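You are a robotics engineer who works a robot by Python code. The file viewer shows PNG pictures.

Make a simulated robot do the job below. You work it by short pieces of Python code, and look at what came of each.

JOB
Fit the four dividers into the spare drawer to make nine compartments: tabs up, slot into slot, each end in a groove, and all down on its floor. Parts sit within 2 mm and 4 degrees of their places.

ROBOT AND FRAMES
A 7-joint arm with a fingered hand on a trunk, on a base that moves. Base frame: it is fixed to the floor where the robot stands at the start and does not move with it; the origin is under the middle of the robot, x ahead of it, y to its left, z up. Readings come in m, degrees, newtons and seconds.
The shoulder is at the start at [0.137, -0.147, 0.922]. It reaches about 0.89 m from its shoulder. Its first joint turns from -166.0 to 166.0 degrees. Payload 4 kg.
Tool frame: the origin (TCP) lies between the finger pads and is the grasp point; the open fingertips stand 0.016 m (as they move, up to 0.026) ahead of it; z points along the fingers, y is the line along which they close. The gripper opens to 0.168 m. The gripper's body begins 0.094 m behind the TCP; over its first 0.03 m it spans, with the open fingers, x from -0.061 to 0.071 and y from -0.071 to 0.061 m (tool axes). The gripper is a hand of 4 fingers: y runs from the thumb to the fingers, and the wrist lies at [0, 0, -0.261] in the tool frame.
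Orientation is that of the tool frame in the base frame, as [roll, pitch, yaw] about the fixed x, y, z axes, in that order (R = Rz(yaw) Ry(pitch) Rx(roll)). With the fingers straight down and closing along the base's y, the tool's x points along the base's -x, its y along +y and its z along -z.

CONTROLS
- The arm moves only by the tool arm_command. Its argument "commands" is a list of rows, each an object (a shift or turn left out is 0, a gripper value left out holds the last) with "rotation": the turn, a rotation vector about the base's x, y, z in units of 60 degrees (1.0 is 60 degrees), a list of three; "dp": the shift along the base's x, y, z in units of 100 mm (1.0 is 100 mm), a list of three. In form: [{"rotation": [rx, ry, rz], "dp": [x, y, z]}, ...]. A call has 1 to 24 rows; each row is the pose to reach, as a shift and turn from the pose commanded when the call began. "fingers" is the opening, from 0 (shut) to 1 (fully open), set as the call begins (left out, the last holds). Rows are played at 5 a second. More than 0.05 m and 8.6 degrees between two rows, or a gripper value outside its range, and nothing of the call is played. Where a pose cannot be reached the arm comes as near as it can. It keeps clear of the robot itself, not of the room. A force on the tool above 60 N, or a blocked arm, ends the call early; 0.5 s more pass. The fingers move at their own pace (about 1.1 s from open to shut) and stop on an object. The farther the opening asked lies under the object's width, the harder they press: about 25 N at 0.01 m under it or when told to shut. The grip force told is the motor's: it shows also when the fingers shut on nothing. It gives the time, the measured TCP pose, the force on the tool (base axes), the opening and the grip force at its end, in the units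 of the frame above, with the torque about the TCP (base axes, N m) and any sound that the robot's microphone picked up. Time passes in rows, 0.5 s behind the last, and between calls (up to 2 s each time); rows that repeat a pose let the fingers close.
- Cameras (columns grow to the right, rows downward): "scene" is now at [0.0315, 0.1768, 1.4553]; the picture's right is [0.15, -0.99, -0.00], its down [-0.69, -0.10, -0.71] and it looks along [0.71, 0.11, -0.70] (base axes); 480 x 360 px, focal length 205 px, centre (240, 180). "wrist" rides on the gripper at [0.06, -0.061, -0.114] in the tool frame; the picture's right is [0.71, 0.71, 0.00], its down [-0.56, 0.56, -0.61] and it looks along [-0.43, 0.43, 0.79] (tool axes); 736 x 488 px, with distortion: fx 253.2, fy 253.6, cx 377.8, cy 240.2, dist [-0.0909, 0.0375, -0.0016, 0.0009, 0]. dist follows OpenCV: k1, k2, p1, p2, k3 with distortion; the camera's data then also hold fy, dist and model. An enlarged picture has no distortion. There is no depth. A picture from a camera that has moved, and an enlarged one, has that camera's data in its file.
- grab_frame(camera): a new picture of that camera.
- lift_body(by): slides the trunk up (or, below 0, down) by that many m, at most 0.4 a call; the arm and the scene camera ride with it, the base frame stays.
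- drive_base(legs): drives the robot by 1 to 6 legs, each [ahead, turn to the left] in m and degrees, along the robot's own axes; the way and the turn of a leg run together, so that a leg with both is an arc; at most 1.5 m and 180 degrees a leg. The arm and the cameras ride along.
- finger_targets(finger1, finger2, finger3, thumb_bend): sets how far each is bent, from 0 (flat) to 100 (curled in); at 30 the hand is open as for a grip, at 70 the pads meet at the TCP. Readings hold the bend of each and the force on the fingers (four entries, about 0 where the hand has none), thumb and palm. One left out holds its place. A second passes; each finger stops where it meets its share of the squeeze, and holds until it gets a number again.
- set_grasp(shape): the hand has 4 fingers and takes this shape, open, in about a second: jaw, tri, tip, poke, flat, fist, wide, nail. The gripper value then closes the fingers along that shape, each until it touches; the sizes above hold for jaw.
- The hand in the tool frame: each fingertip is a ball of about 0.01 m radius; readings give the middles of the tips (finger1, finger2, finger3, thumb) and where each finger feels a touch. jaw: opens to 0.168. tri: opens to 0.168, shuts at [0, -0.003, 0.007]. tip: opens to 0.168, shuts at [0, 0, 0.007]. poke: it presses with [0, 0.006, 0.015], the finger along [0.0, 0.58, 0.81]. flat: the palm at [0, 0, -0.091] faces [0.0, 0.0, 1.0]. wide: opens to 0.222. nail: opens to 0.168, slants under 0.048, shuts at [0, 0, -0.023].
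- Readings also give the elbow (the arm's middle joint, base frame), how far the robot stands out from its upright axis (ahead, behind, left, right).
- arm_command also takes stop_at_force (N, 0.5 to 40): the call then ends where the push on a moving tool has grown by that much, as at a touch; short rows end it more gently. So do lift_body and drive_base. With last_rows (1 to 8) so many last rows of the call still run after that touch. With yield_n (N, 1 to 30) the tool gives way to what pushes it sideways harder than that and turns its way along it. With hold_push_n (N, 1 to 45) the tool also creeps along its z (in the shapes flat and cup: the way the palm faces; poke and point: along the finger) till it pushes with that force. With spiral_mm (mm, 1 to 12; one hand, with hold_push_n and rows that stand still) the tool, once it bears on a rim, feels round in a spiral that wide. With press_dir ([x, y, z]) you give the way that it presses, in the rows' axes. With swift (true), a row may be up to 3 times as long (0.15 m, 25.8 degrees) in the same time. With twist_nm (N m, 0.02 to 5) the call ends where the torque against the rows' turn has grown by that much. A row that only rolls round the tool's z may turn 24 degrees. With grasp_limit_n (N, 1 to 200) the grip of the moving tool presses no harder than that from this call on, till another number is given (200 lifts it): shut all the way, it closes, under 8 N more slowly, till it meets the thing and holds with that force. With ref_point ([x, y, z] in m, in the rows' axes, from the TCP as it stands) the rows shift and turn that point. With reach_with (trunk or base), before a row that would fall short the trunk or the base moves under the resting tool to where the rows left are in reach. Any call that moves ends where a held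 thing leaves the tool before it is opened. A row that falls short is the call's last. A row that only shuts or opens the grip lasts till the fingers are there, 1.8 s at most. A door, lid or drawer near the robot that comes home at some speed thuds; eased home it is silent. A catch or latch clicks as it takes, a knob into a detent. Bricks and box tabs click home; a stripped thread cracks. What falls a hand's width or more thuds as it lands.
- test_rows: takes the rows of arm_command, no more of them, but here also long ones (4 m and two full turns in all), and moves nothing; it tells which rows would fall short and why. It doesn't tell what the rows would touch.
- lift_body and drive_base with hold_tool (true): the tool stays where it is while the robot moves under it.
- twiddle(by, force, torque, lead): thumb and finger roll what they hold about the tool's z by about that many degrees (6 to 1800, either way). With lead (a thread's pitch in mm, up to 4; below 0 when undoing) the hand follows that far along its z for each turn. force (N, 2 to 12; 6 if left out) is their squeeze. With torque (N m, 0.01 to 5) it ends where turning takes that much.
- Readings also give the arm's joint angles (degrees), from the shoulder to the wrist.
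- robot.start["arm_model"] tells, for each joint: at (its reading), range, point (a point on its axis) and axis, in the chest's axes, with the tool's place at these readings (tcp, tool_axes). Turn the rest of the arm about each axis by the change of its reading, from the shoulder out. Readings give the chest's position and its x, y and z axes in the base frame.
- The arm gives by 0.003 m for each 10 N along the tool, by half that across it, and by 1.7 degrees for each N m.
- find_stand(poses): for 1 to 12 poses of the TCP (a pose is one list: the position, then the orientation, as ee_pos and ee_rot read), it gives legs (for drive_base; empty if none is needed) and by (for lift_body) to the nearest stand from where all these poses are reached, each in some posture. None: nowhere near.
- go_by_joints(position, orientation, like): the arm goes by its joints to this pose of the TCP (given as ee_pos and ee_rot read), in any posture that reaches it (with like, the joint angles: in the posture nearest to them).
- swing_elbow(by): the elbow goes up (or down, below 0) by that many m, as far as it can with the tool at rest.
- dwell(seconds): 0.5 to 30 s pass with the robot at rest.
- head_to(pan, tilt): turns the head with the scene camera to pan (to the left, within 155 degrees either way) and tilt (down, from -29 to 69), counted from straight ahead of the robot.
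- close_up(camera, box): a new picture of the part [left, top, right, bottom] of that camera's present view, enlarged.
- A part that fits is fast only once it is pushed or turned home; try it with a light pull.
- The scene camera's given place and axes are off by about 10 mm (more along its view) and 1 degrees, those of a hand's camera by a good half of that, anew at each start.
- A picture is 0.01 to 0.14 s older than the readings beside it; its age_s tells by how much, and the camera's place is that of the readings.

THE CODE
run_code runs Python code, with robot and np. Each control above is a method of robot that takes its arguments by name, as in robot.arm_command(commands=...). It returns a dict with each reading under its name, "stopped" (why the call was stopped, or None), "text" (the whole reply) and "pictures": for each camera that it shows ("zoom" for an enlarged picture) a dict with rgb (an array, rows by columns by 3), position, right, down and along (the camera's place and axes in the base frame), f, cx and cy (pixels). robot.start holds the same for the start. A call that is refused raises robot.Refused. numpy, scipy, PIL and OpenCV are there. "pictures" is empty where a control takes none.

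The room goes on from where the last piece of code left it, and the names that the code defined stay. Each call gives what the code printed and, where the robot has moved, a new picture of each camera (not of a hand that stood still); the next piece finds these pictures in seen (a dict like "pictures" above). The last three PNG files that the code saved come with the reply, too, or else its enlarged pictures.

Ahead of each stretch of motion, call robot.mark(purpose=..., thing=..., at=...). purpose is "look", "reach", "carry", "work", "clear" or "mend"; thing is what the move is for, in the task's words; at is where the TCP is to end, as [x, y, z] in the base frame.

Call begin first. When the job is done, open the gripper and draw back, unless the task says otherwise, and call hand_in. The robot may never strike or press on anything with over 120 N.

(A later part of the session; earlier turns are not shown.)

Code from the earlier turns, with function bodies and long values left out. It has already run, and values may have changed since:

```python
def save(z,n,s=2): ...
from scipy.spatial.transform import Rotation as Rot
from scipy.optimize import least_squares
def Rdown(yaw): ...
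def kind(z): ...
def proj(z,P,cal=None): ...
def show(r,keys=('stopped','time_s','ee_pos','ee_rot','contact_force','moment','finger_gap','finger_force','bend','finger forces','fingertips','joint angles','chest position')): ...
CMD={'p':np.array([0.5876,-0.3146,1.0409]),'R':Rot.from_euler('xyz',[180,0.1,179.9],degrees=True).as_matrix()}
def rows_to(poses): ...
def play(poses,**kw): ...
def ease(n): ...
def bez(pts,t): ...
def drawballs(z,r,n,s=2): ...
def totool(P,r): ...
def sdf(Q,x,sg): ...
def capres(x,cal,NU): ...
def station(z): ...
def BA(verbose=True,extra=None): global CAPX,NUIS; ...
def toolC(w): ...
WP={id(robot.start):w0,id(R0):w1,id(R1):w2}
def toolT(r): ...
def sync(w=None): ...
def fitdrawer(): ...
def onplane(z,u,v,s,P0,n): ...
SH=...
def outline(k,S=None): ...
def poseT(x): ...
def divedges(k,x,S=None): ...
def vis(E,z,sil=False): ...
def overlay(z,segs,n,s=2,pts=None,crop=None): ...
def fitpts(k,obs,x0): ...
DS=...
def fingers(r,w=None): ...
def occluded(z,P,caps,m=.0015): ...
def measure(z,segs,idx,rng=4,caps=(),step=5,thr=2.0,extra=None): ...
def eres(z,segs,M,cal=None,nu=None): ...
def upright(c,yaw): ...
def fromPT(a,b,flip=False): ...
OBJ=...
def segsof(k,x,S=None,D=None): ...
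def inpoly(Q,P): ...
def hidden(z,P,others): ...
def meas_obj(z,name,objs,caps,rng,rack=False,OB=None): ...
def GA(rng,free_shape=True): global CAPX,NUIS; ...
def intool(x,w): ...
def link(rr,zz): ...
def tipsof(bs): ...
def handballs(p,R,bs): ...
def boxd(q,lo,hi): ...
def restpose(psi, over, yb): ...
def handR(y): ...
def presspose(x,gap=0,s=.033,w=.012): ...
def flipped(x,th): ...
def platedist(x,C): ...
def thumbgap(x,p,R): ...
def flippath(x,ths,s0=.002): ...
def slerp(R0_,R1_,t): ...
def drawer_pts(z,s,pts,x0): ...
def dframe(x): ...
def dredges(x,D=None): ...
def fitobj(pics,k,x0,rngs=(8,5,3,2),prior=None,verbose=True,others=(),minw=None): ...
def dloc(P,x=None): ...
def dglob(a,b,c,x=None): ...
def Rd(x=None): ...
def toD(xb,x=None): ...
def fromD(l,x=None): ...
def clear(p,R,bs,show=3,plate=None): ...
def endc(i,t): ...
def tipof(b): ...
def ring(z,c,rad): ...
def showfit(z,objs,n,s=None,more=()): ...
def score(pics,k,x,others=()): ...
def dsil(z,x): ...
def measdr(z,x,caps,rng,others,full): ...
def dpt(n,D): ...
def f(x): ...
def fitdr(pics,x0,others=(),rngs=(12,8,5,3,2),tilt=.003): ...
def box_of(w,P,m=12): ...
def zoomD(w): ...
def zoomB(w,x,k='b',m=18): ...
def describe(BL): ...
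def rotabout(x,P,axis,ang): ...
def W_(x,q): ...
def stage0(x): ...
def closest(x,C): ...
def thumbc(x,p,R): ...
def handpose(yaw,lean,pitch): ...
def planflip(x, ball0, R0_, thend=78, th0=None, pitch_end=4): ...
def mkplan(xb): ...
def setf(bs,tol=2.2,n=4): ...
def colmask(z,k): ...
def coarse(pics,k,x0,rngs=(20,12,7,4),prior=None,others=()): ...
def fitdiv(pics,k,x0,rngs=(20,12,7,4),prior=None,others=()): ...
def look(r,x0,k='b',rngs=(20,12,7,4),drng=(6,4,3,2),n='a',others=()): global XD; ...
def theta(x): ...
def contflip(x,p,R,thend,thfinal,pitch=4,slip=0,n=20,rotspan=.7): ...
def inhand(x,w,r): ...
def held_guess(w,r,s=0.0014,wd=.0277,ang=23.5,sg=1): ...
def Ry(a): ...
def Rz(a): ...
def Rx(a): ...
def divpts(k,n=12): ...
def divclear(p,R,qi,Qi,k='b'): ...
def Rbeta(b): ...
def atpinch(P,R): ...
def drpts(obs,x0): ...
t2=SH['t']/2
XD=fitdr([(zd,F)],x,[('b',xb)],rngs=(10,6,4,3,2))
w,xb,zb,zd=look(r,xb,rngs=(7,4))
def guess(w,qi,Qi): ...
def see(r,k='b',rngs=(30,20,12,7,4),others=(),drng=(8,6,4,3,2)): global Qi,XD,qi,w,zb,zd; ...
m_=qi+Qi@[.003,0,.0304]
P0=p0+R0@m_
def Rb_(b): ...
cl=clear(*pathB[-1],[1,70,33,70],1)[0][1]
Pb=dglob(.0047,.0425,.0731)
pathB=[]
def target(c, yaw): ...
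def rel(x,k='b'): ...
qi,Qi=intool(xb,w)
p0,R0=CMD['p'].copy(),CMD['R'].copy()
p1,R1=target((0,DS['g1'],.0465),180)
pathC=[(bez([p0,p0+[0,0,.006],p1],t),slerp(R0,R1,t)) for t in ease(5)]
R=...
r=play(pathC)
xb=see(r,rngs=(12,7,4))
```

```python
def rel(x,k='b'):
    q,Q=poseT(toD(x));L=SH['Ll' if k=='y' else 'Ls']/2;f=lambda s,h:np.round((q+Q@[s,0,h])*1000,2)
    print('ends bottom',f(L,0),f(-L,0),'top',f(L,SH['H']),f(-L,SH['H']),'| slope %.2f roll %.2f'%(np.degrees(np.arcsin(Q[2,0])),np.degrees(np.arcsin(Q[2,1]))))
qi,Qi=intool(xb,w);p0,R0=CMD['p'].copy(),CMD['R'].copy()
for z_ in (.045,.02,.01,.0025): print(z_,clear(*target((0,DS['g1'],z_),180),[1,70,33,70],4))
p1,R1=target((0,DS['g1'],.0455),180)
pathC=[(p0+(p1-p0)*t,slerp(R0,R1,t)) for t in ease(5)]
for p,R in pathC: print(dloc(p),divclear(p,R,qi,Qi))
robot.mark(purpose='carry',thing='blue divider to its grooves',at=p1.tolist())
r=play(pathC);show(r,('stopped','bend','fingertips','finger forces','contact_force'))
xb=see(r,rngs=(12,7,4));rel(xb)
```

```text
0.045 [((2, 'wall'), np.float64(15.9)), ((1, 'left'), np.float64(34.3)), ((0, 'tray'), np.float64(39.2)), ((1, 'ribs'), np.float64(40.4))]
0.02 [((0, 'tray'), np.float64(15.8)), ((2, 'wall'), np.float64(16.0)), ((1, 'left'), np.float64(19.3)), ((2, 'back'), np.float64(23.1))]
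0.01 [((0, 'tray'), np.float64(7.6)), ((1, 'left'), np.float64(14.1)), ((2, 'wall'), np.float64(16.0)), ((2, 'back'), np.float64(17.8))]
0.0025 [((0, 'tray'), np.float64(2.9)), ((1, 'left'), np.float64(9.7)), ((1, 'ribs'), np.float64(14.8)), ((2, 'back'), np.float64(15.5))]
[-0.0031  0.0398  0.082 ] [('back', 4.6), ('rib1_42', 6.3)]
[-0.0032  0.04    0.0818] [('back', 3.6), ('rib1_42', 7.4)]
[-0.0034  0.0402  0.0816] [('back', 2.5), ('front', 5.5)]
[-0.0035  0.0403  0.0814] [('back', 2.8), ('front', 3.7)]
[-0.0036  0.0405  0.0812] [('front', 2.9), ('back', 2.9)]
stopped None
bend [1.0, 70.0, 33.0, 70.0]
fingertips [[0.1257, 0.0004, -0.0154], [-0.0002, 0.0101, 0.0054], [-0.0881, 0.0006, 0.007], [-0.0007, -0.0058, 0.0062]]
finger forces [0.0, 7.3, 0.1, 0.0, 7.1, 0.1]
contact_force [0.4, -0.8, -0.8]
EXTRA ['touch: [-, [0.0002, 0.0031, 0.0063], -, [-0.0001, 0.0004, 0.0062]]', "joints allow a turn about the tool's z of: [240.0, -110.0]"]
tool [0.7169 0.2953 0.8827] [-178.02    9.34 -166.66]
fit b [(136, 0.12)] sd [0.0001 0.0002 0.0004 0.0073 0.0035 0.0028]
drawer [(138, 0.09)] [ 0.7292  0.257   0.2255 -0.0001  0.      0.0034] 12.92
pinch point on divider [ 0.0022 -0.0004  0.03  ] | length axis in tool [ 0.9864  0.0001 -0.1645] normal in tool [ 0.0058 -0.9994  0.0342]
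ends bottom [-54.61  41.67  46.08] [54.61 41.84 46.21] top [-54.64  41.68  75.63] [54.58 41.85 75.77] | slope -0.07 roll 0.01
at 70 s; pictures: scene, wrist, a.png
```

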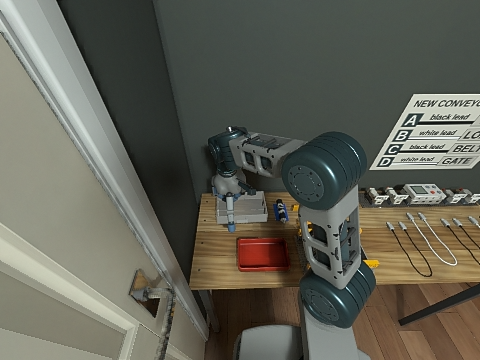

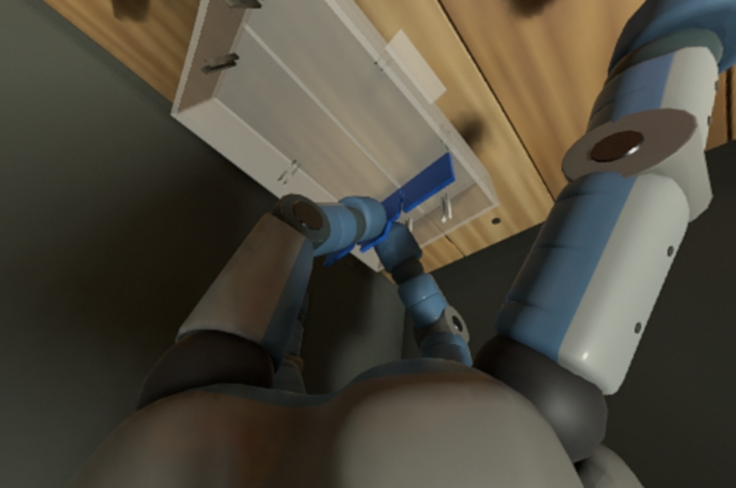

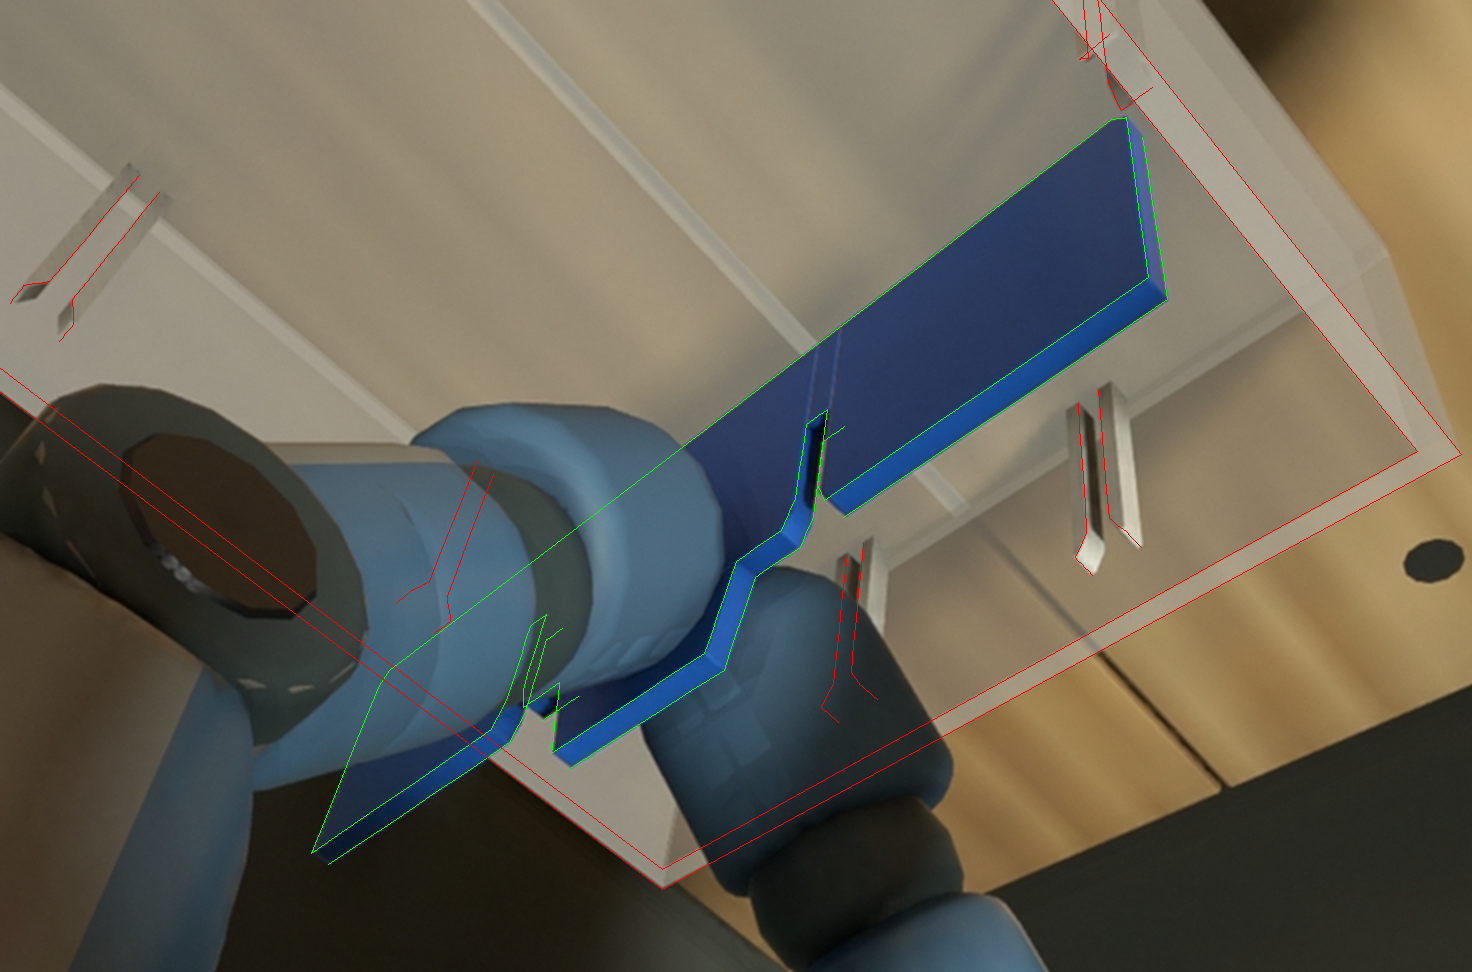

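```python
qi,Qi=intool(xb,w);p0,R0=CMD['p'].copy(),CMD['R'].copy()
pathD=[target((0,DS['g1'],z_),180) for z_ in (.0445,.042,.039,.036,.033,.030,.027,.023,.020)]
robot.mark(purpose='carry',thing='blue divider down into its grooves',at=pathD[-1][0].tolist())
r=play(pathD,stop_at_force=4);show(r,('stopped','bend','fingertips','finger forces','contact_force'))
xb=see(r,rngs=(20,12,7,4));rel(xb)
```

```text
stopped None
bend [1.0, 70.0, 33.0, 70.0]
fingertips [[0.1257, 0.0004, -0.0154], [-0.0002, 0.0101, 0.0054], [-0.0881, 0.0006, 0.007], [-0.0007, -0.0058, 0.0062]]
finger forces [0.0, 7.2, 0.0, 0.1, 7.2, 0.0]
contact_force [0.5, 0.6, 0.8]
EXTRA ['touch: [-, [0.0003, 0.0027, 0.0057], -, [-0.0002, 0.0011, 0.0058]]', "joints allow a turn about the tool's z of: [240.0, -110.0]"]
tool [0.7176 0.2955 0.8567] [-177.96    9.36 -166.65]
fit b [(123, 0.22)] sd [0.0002 0.0002 0.0004 0.0099 0.0039 0.0037]
drawer [(140, 0.07)] [0.7302 0.2572 0.2256 0.0008 0.     0.0024] 12.92
pinch point on divider [ 0.0027 -0.0001  0.0306] | length axis in tool [ 0.9903  0.0174 -0.1382] normal in tool [ 0.0211 -0.9995  0.0248]
ends bottom [-53.51  42.58  17.2 ] [55.66 40.95 20.23] top [-54.32  42.82  46.75] [54.84 41.19 49.78] | slope -1.59 roll 0.44
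at 72 s; pictures: scene, wrist, a.png
```

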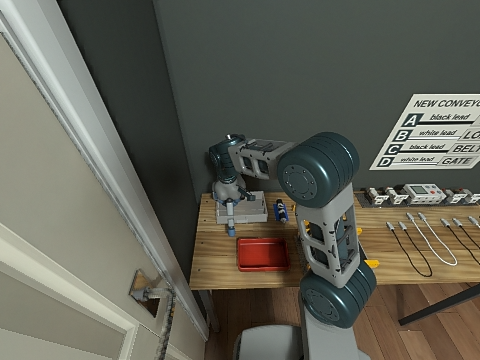

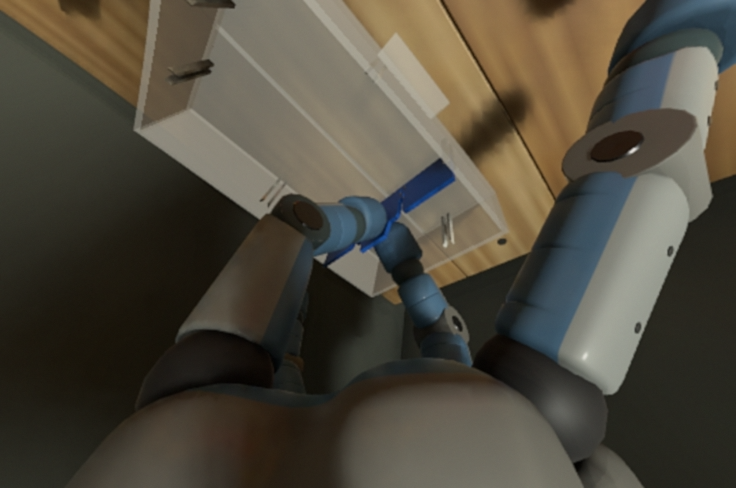

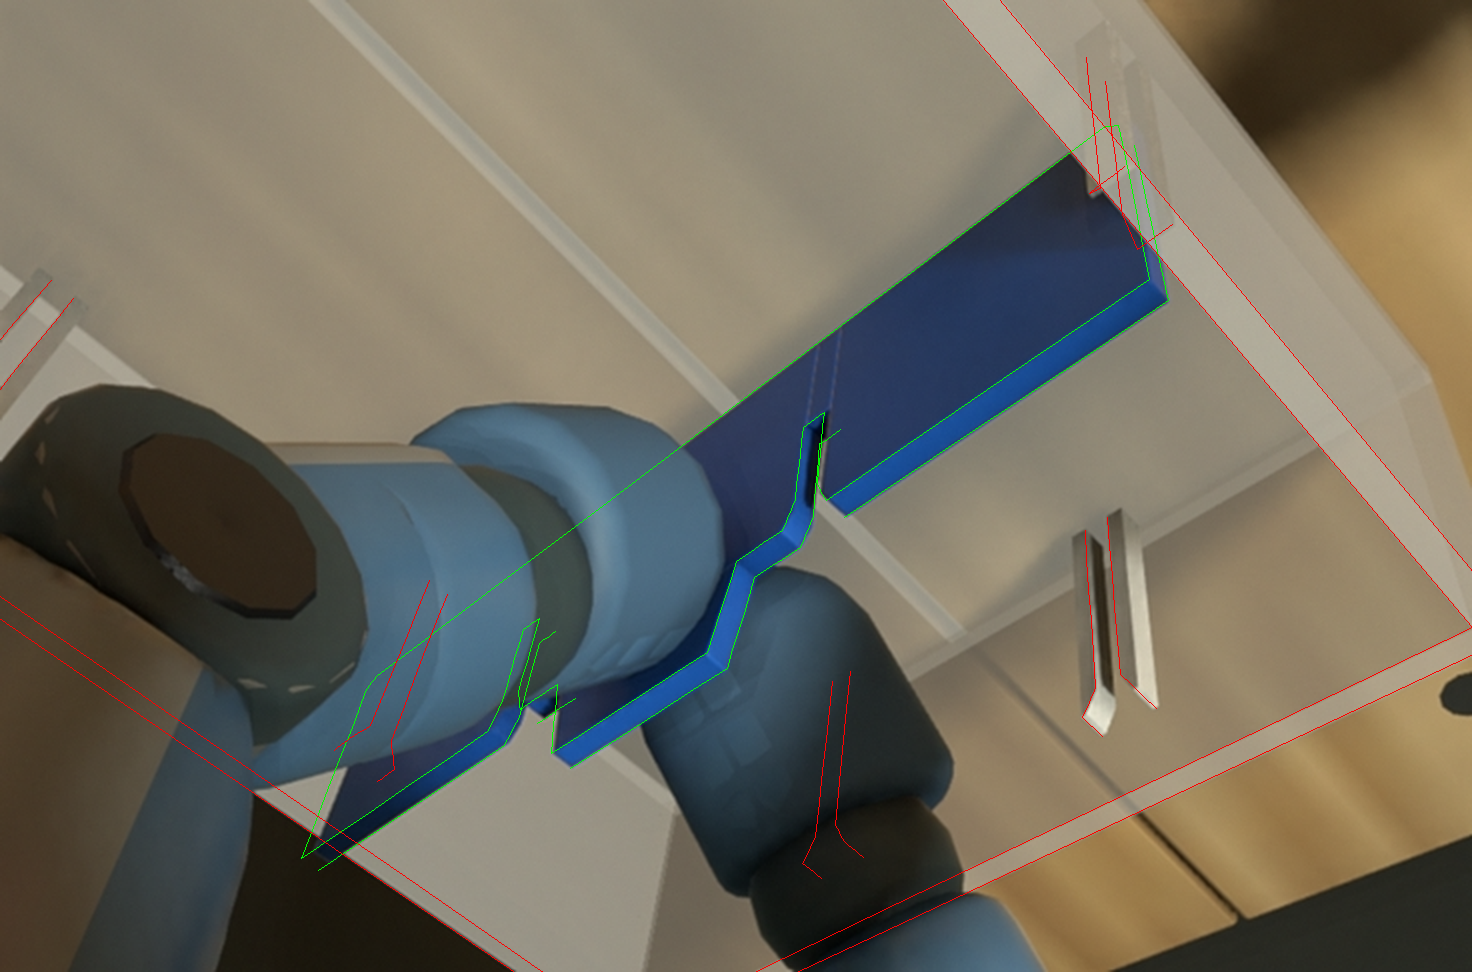

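```python
xg=guess(w,qi,Qi);rel(xg)
m_=qi+Qi@[.0022,0,.030];pathE=[]
for z_,b in ((.017,0),(.013,.5),(.009,1.3),(.006,2.2),(.004,3),(.0025,3.5),(.0015,3.5),(.0008,3.5)):
    p,R=target((0,DS['g1'],z_),180);pathE.append(atpinch(p+R@m_,Rd()@Ry(b)@Rd().T@R))
print(clear(*pathE[-1],[1,70,33,70],3))
robot.mark(purpose='carry',thing='blue divider down to the drawer floor',at=pathE[-1][0].tolist())
r=play(pathE,stop_at_force=3);show(r,('stopped','bend','fingertips','finger forces','contact_force'))
xb=see(r,rngs=(12,7,4));rel(xb)
```

```text
ends bottom [-54.85  41.66  19.12] [54.37 41.83 19.18] top [-54.86  41.69  48.68] [54.36 41.86 48.74] | slope -0.03 roll 0.05
[((0, 'tray'), np.float64(7.4)), ((1, 'left'), np.float64(8.9)), ((3, 'floor'), np.float64(14.2))]
stopped None
bend [1.0, 70.0, 33.0, 70.0]
fingertips [[0.1257, 0.0004, -0.0154], [-0.0002, 0.0101, 0.0054], [-0.0881, 0.0006, 0.007], [-0.0007, -0.0058, 0.0062]]
finger forces [0.1, 7.6, 0.0, 0.0, 8.0, 0.0]
contact_force [0.5, -0.3, 2.2]
EXTRA ['touch: [-, [0.0004, 0.0019, 0.0058], -, [0.0004, 0.0005, 0.006]]', "joints allow a turn about the tool's z of: [240.0, -110.0]"]
tool [0.7165 0.2956 0.8388] [-178.13    6.12 -166.83]
fit b [(135, 0.11)] sd [0.0002 0.0002 0.0004 0.0094 0.0035 0.0035]
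drawer [(141, 0.06)] [ 0.7289  0.2568  0.2253 -0.0003  0.0001  0.0021] 12.91
pinch point on divider [ 0.0008 -0.0014  0.0276] | length axis in tool [ 0.9938  0.0018 -0.1107] normal in tool [ 0.0053 -0.9995  0.0313]
ends bottom [-56.21  41.21   4.98] [53.01 41.11  4.76] top [-56.15  41.25  34.54] [53.07 41.15 34.32] | slope 0.12 roll 0.08
at 74 s; pictures: scene, wrist, a.png
```

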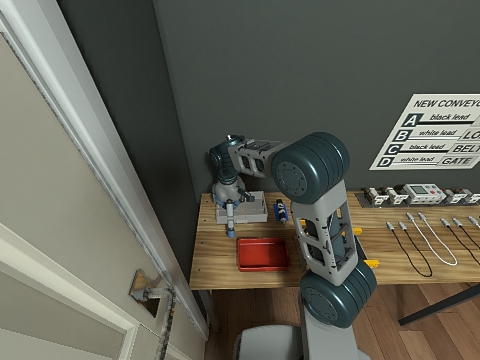

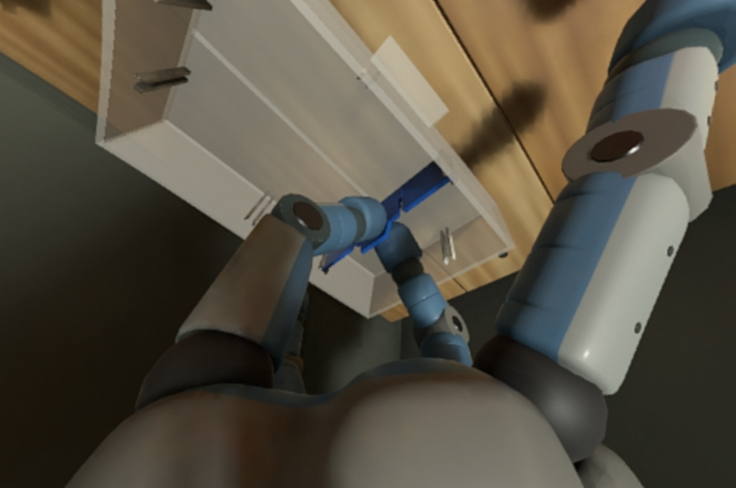

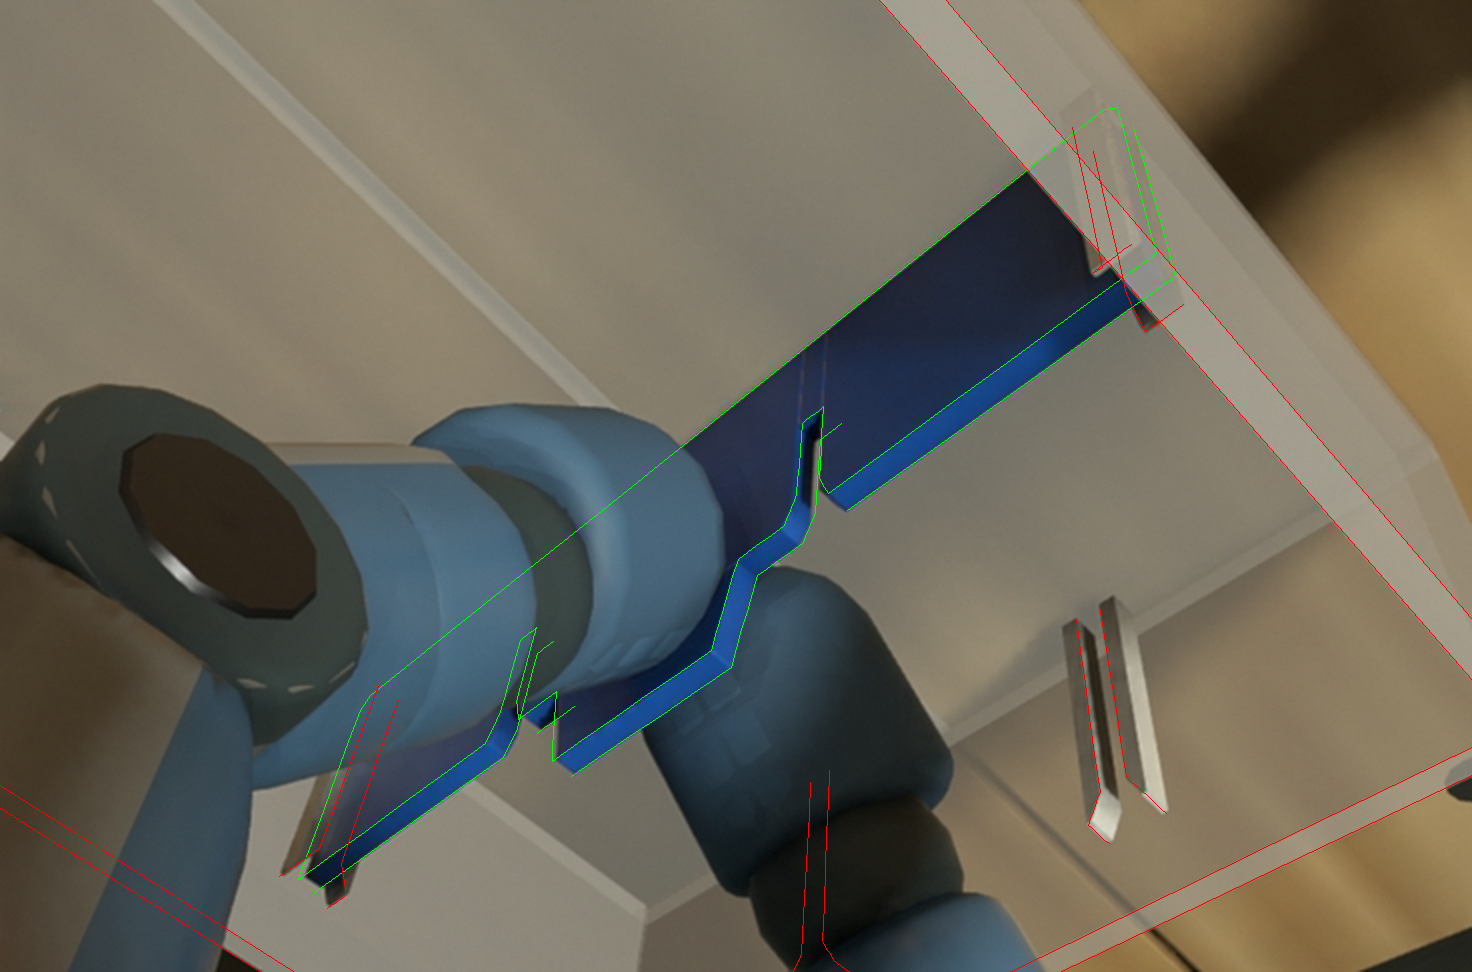

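```python
print(outline('y')); print(OBJ.keys()); print([OBJ[k] for k in ('r0','a0','c0')])
def nominal(c,yaw): return np.r_[dglob(*c),Rot.from_matrix(Rd()@Rz(yaw)).as_rotvec()]
showfit(zb,[('b',nominal((0,DS['g1'],DS['tf']),180)),('d',XD)],'a')
for b in (70,69,68,66): t=tipof(b);print(b,t,link(*t))
```

```text
[[-0.0897  0.0017]
 [-0.0883  0.    ]
 [ 0.0395  0.    ]
 [ 0.0407  0.0034]
 [ 0.0407  0.0151]
 [ 0.0433  0.0151]
 [ 0.0433  0.0034]
 [ 0.0445  0.    ]
 [ 0.0883  0.    ]
 [ 0.0897  0.0017]
 [ 0.0897  0.0296]
 [ 0.025   0.0296]
 [ 0.023   0.0405]
 [ 0.0031  0.0405]
 [ 0.0011  0.0296]
 [-0.0135  0.0296]
 [-0.0148  0.0261]
 [-0.0148  0.0145]
 [-0.0174  0.0145]
 [-0.0174  0.0261]
 [-0.0186  0.0296]
 [-0.0897  0.0296]]
dict_keys(['b0', 'r0', 'a0', 'c0', 'b1', 'd0'])
[('r', array([ 0.8118, -0.0216,  0.805 , -0.002 , -0.0026,  1.796 ])), ('y', array([ 0.7783, -0.0294,  0.8053,  0.0042,  0.0051,  1.797 ])), ('y', array([ 0.7116, -0.0446,  0.8053, -0.0129,  0.0104, -1.3446]))]
70 [0.0106 0.0061] (np.float64(1.1773972706372415), np.float64(-38.37913204057561), array([ 0.0463, -0.039 ]))
69 [0.0127 0.0065] (np.float64(2.5552789959963116), np.float64(-37.54239529407442), array([ 0.0477, -0.0391]))
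68 [0.0148 0.007 ] (np.float64(3.87599419735342), np.float64(-36.637551430847004), array([ 0.0491, -0.0391]))
66 [0.0189 0.007 ] (np.float64(7.287036836957079), np.float64(-35.989471575950006), array([ 0.0527, -0.0395]))
at 74 s; pictures: a.png
```

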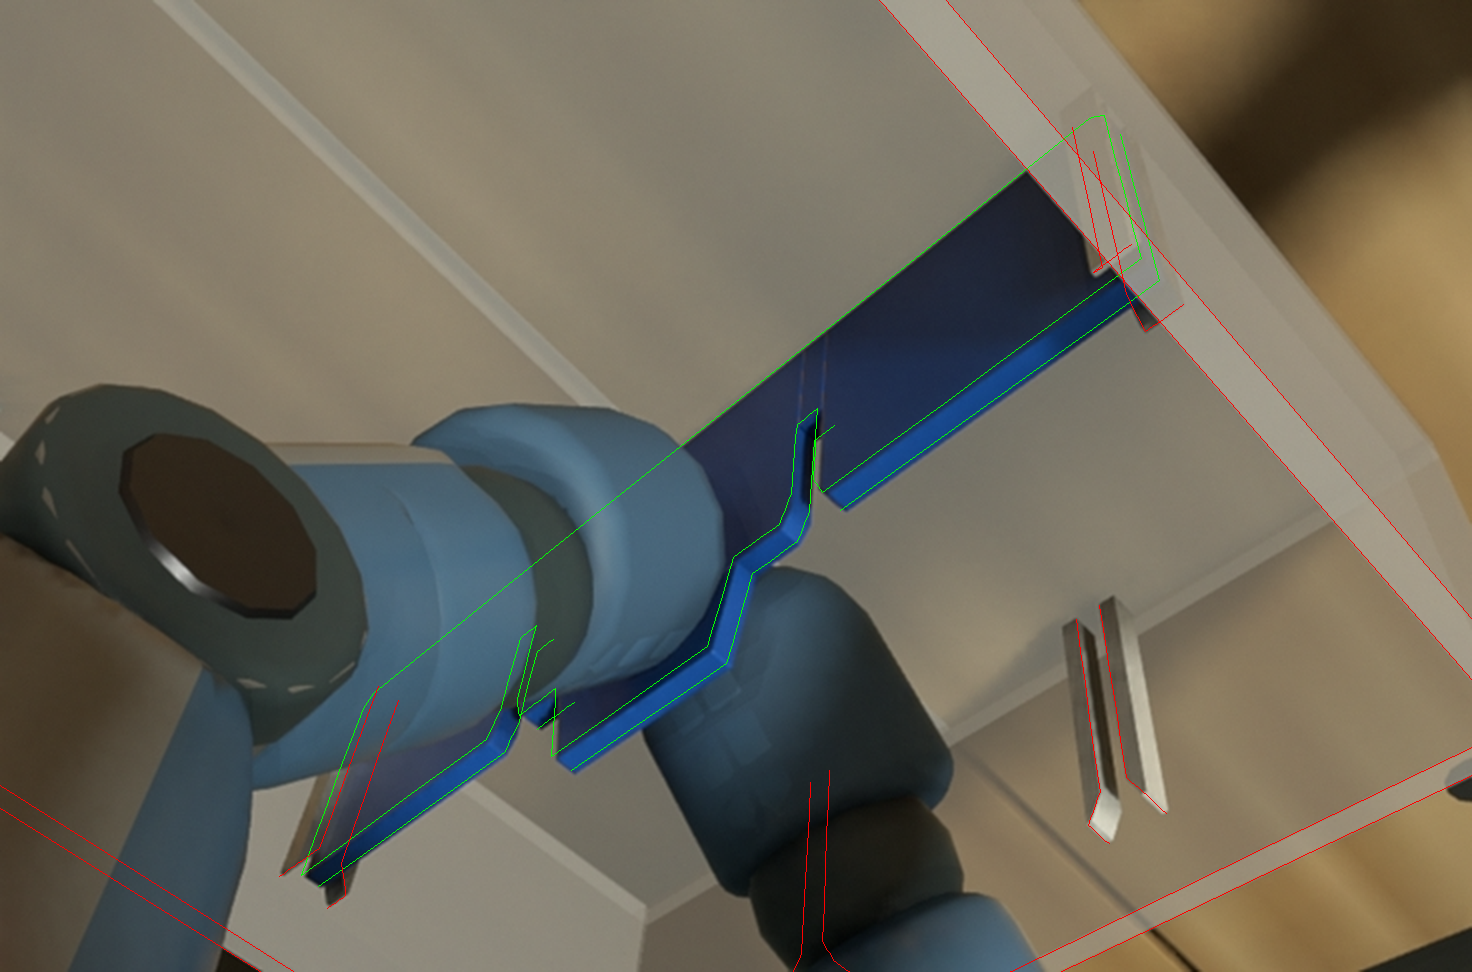

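```python
BL=lambda:('b',nominal((0,DS['g1'],DS['tf']),180))
p0,R0=CMD['p'].copy(),CMD['R'].copy()
qa,Qa=poseT(OBJ['a0'][1]);taby=qa+Qa@[.015,0,.0405];print(taby)
ph=np.r_[taby[:2],.89];Rh=Rdown(103)
up=[(p0+[0,0,h],R0) for h in (.006,.018)]
N=19;pathF=up+[(bez([p0+[0,0,.018],p0+[0,0,.095],[.745,.17,.925],ph+[-.005,.03,.035],ph],t),slerp(R0,Rh,np.clip((t-.06)/.9,0,1))) for t in ease(N)]
bs=[1,68,33,66]
print([clear(p,R,bs,1)[0] for p,R in [(p0,R0)]+pathF]);T=robot.test_rows(commands=rows_to(pathF));print(T['text'][:80])
robot.mark(purpose='clear',thing='blue divider',at=(p0+[0,0,.04]).tolist())
r=robot.finger_targets(finger2=68,thumb_bend=66);show(r,('bend','fingertips','finger forces'))
if max(r['finger forces'])<.8:
    robot.mark(purpose='reach',thing='rear yellow long divider',at=ph.tolist())
    r=play(pathF);show(r,('stopped','bend','finger forces','contact_force'))
    w=sync();s=robot.grab_frame(camera='scene')['pictures']['scene'];zs=zoomD(s);save(zs,'b',2)
```

```text
[ 0.7751 -0.0147  0.8458]
[((1, 'left'), np.float64(6.4)), ((1, 'left'), np.float64(10.3)), ((1, 'left'), np.float64(15.5)), ((2, 'wall'), np.float64(16.3)), ((2, 'wall'), np.float64(16.2)), ((2, 'wall'), np.float64(16.1)), ((2, 'wall'), np.float64(16.5)), ((2, 'wall'), np.float64(17.8)), ((2, 'wall'), np.float64(20.1)), ((2, 'wall'), np.float64(23.4)), ((2, 'wall'), np.float64(28.0)), ((2, 'wall'), np.float64(33.7)), ((2, 'wall'), np.float64(40.6)), ((2, 'wall'), np.float64(48.3)), ((2, 'wall'), np.float64(56.7)), ((2, 'rack'), np.float64(55.1)), ((2, 'rack'), np.float64(50.8)), ((2, 'rack'), np.float64(46.0)), ((3, 'rack'), np.float64(36.4)), ((3, 'rack'), np.float64(31.8)), ((3, 'rack'), np.float64(27.3)), ((3, 'rack'), np.float64(23.2))]
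every row is in reach
fingertips at the last pose, as now bent (base frame): [[0
bend [1.0, 68.0, 33.0, 66.0]
fingertips [[0.1257, 0.0004, -0.0154], [0.0, 0.0147, 0.0067], [-0.0869, -0.0001, 0.0073], [0.0, -0.0179, 0.0074]]
finger forces [0.1, 0.1, 0.0, 0.0, 0.0, 0.0]
EXTRA ['mean force: [0.07, 0.1, 0.73]']
stopped None
bend [1.0, 68.0, 33.0, 66.0]
finger forces [0.1, 0.1, 0.0, 0.1, 0.1, 0.0]
contact_force [-0.4, -0.7, 0.1]
EXTRA ["joints allow a turn about the tool's z of: [190.0, -170.0]"]
tool [ 0.7773 -0.0148  0.888 ] [-179.9    -0.27  102.87]
at 80 s; pictures: scene, wrist, b.png
```

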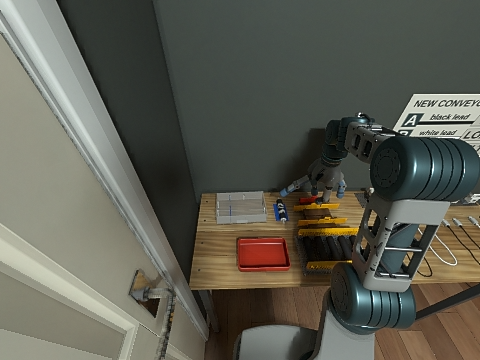

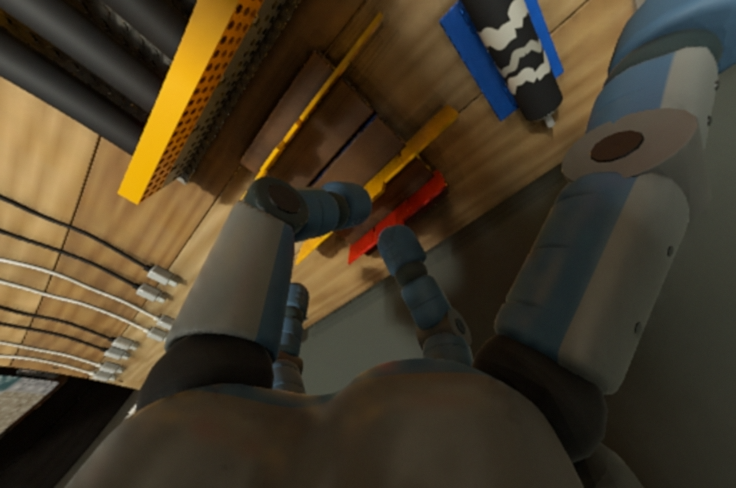

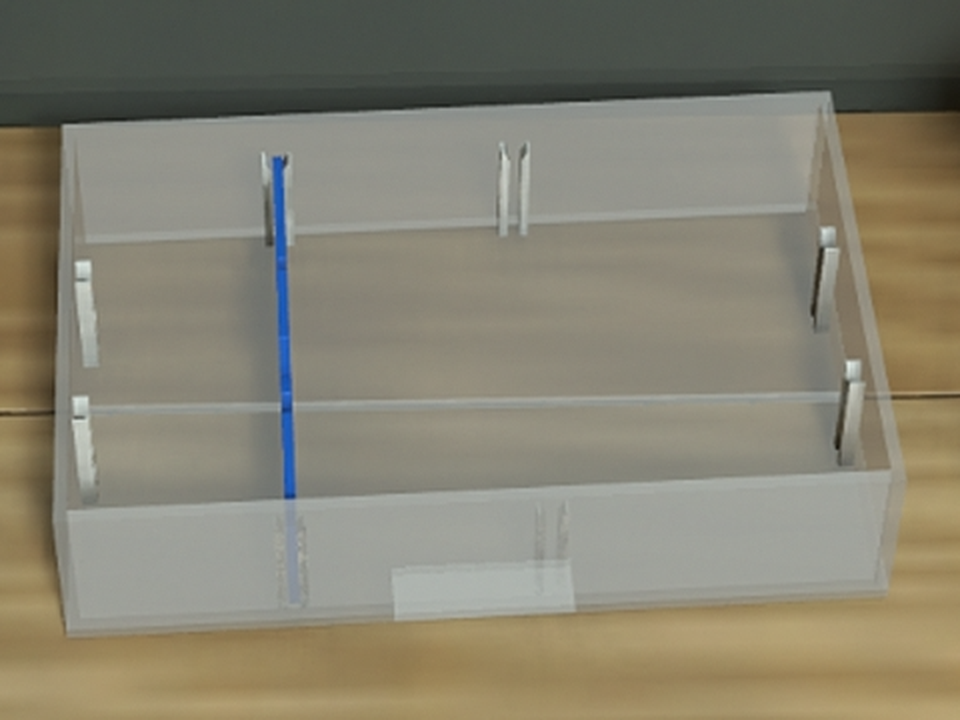

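```python
c=clear(CMD['p'],CMD['R'],[0,30,0,30],3);print(c)
if c[0][1]>5:
    r=robot.set_grasp(shape='tip');show(r,('bend','fingertips','finger forces'))
    w=sync();WP[id(r)]=w;F=fingers(r,w)
    za=zoomB(w,OBJ['a0'][1],'y')
    xa=fitobj([(za,F)],'y',OBJ['a0'][1],rngs=(12,8,5,3,2),minw=True,others=[OBJ['r0'],OBJ['c0']])
    xr=fitobj([(za,F)],'r',OBJ['r0'][1],rngs=(12,8,5,3,2),minw=True,others=[('y',xa)])
    print(xa,xr);showfit(za,[('y',xa),('r',xr)],'a')
```

```text
[((1, 'wall'), np.float64(8.3)), ((3, 'conv'), np.float64(23.2)), ((3, 'rack'), np.float64(24.9))]
bend [5.0, 31.0, 6.0, 30.0]
fingertips [[0.124, 0.0001, -0.0126], [0.0001, 0.0918, 0.0062], [-0.1228, 0.0, -0.013], [-0.0007, -0.0921, 0.0073]]
finger forces [0.0, 0.1, 0.0, 0.0, 0.1, 0.0]
tool [ 0.777  -0.0148  0.8882] [-179.9    -0.23  102.91]
fit y [(132, 0.26)] sd [0.0005 0.0005 0.0006 0.0192 0.0144 0.0072]
fit r [(78, 0.25)] sd [0.0009 0.0006 0.0011 0.0202 0.0169 0.0098]
[ 0.7732 -0.0296  0.8053  0.2287  0.1304  1.8268] [ 0.804  -0.0208  0.8101  0.1995  0.1208  1.8326]
at 81 s; pictures: scene, wrist, a.png
```

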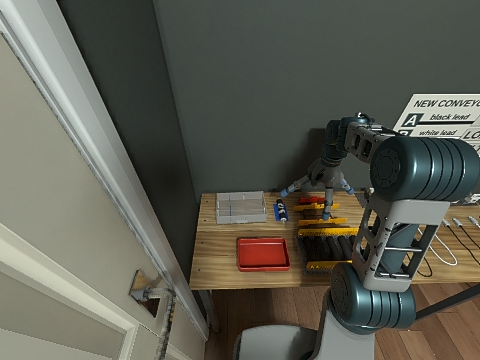

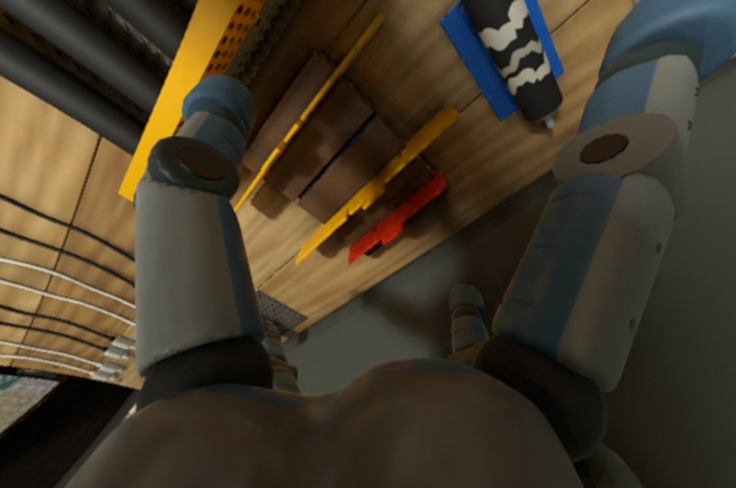

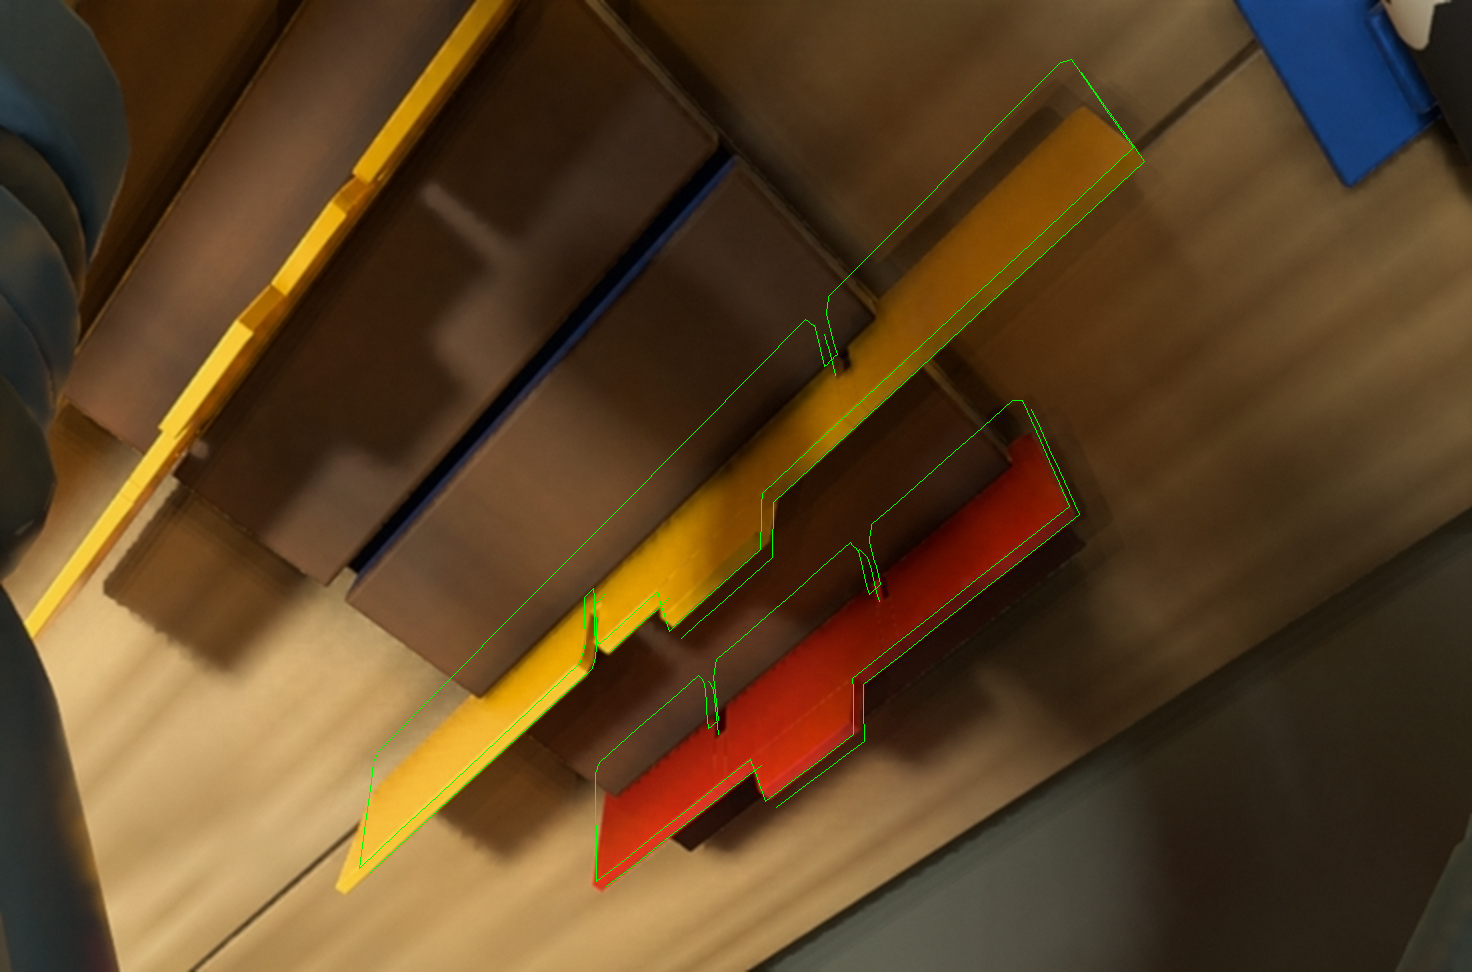

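```python
def fitup(z,k,x0,F,others=(),rngs=(5,3,2,1.5),pts=None,minw=True,sz=.001,sr=.004):
    x0=np.array(x0,float);z0=x0[2]
    def prior(y): R=poseT(y)[1];return np.r_[(y[2]-z0)/sz,R[2,0]/.001,R[2,1]/sr]*3
    if pts:
        def f(y):
            p,R=poseT(y);return np.r_[np.concatenate([proj(z,p+R@np.array(q))[0]*2-uv for q,uv in pts]),prior(y)]
        s=least_squares(f,x0,x_scale=[.001]*3+[.02]*3);print('pts',np.round(s.fun,1));x0=s.x
    return fitobj([(z,F)],k,x0,rngs=rngs,prior=prior,minw=minw,others=others)
xa=fitup(za,'y',OBJ['a0'][1],F,pts=[((.0897,-t2,.0296),(1143,160)),((-.0897,-t2,.0296),(345,893))],others=[OBJ['r0'],OBJ['c0']])
xr=fitup(za,'r',OBJ['r0'][1],F,pts=[((.0546,-t2,.0296),(1079,515)),((-.0546,-t2,.0296),(601,891))],others=[('y',xa)])
print(xa,xr,np.degrees([xa[5],xr[5]]));showfit(za,[('y',xa),('r',xr)],'a')
```

```text
pts [ 0.4 -0.3 -0.6  1.  -1.5  0.1  0. ]
fit y [(142, 0.32)] sd [0.0002 0.0003 0.0005 0.001  0.0013 0.0008]
pts [-0.3  0.3  0.4 -0.6  0.7 -0.  -0. ]
fit r [(82, 0.22)] sd [0.0002 0.0002 0.0003 0.001  0.0012 0.002 ]
[ 0.7793 -0.0301  0.8052  0.0001  0.0001  1.7934] [ 0.8126 -0.0226  0.805  -0.     -0.      1.7909] [102.7558 102.6123]
at 81 s; pictures: a.png
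```

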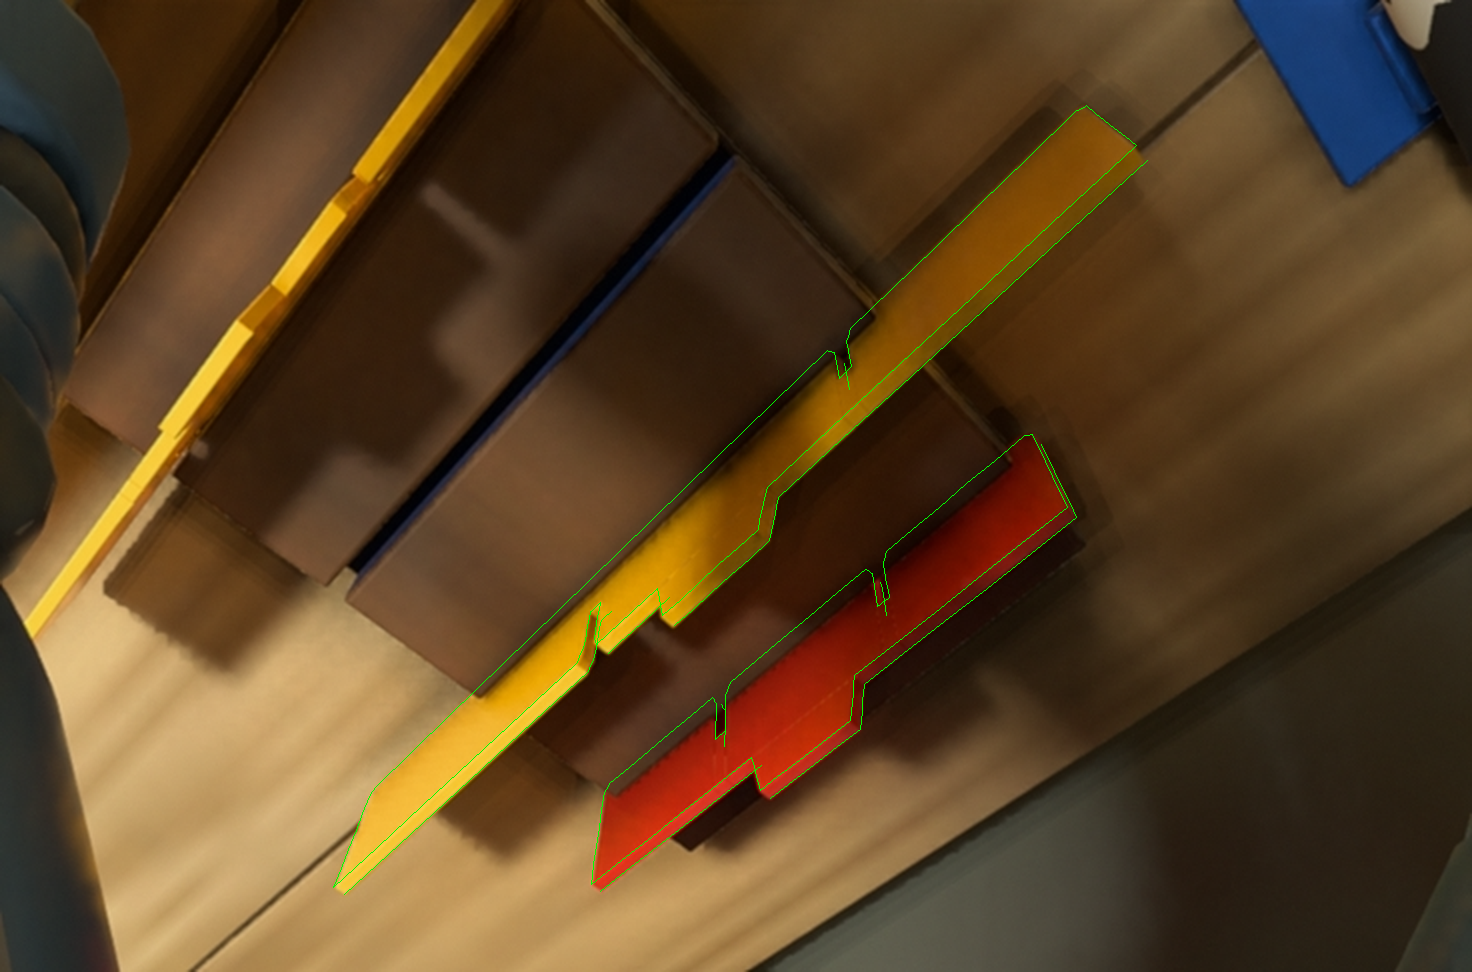

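```python
p0,R0=CMD['p'].copy(),CMD['R'].copy()
qa,Qa=poseT(xa);pg=qa+Qa@[.0145,.0003,.0385];Rg=Rdown(np.degrees(xa[5]));print(pg,p0)
print(clear(pg,Rg,[3,69,3,69],6))
zz=[.886,.883,.880,.876,.872,.868,.863,.858,.853,.849,.846,pg[2]]
path=[(np.r_[(p0+(pg-p0)*min(1,(i+1)/5))[:2],z_],slerp(R0,Rg,min(1,(i+1)/5))) for i,z_ in enumerate(zz)]
robot.mark(purpose='reach',thing='rear yellow long divider, by its tab',at=pg.tolist())
r=play(path,fingers=.04,stop_at_force=3);show(r,('stopped','bend','fingertips','finger forces','contact_force','finger_gap'))
w=sync();WP[id(r)]=w;F=fingers(r,w);za=zoomB(w,xa,'y')
xa2=fitup(za,'y',xa,F,rngs=(8,5,3,2),others=[('r',xr)]);print(xa2);inhand(xa2,w,r);showfit(za,[('y',xa2),('r',xr)],'a')
```

```text
[ 0.7759 -0.0161  0.8437] [ 0.777  -0.0148  0.8882]
[((3, 'rack'), np.float64(-13.5)), ((1, 'rack'), np.float64(-12.5)), ((2, 'rack'), np.float64(2.9)), ((0, 'roller'), np.float64(12.9)), ((3, 'floor'), np.float64(19.8)), ((1, 'floor'), np.float64(20.8))]
stopped None
bend [5.0, 69.0, 5.0, 68.0]
fingertips [[0.124, 0.0001, -0.0126], [0.0003, 0.0126, 0.0059], [-0.1242, -0.0005, -0.013], [0.0005, -0.013, 0.0072]]
finger forces [0.1, 0.0, 0.0, 0.0, 0.1, 0.0]
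contact_force [0.0, -0.2, -0.5]
finger_gap 0.007
EXTRA ["joints allow a turn about the tool's z of: [190.0, -170.0]"]
tool [ 0.775  -0.0152  0.8446] [-179.78   -0.3   102.97]
fit y [(125, 0.18)] sd [0.0002 0.0001 0.0004 0.001  0.0012 0.001 ]
[ 0.7796 -0.0298  0.8044  0.      0.      1.7945]
pinch point on divider [0.0156 0.0015 0.0336] | length axis in tool [1.     0.0027 0.0051] normal in tool [ 0.0027 -1.      0.0038]
at 83 s; pictures: scene, wrist, a.png
```

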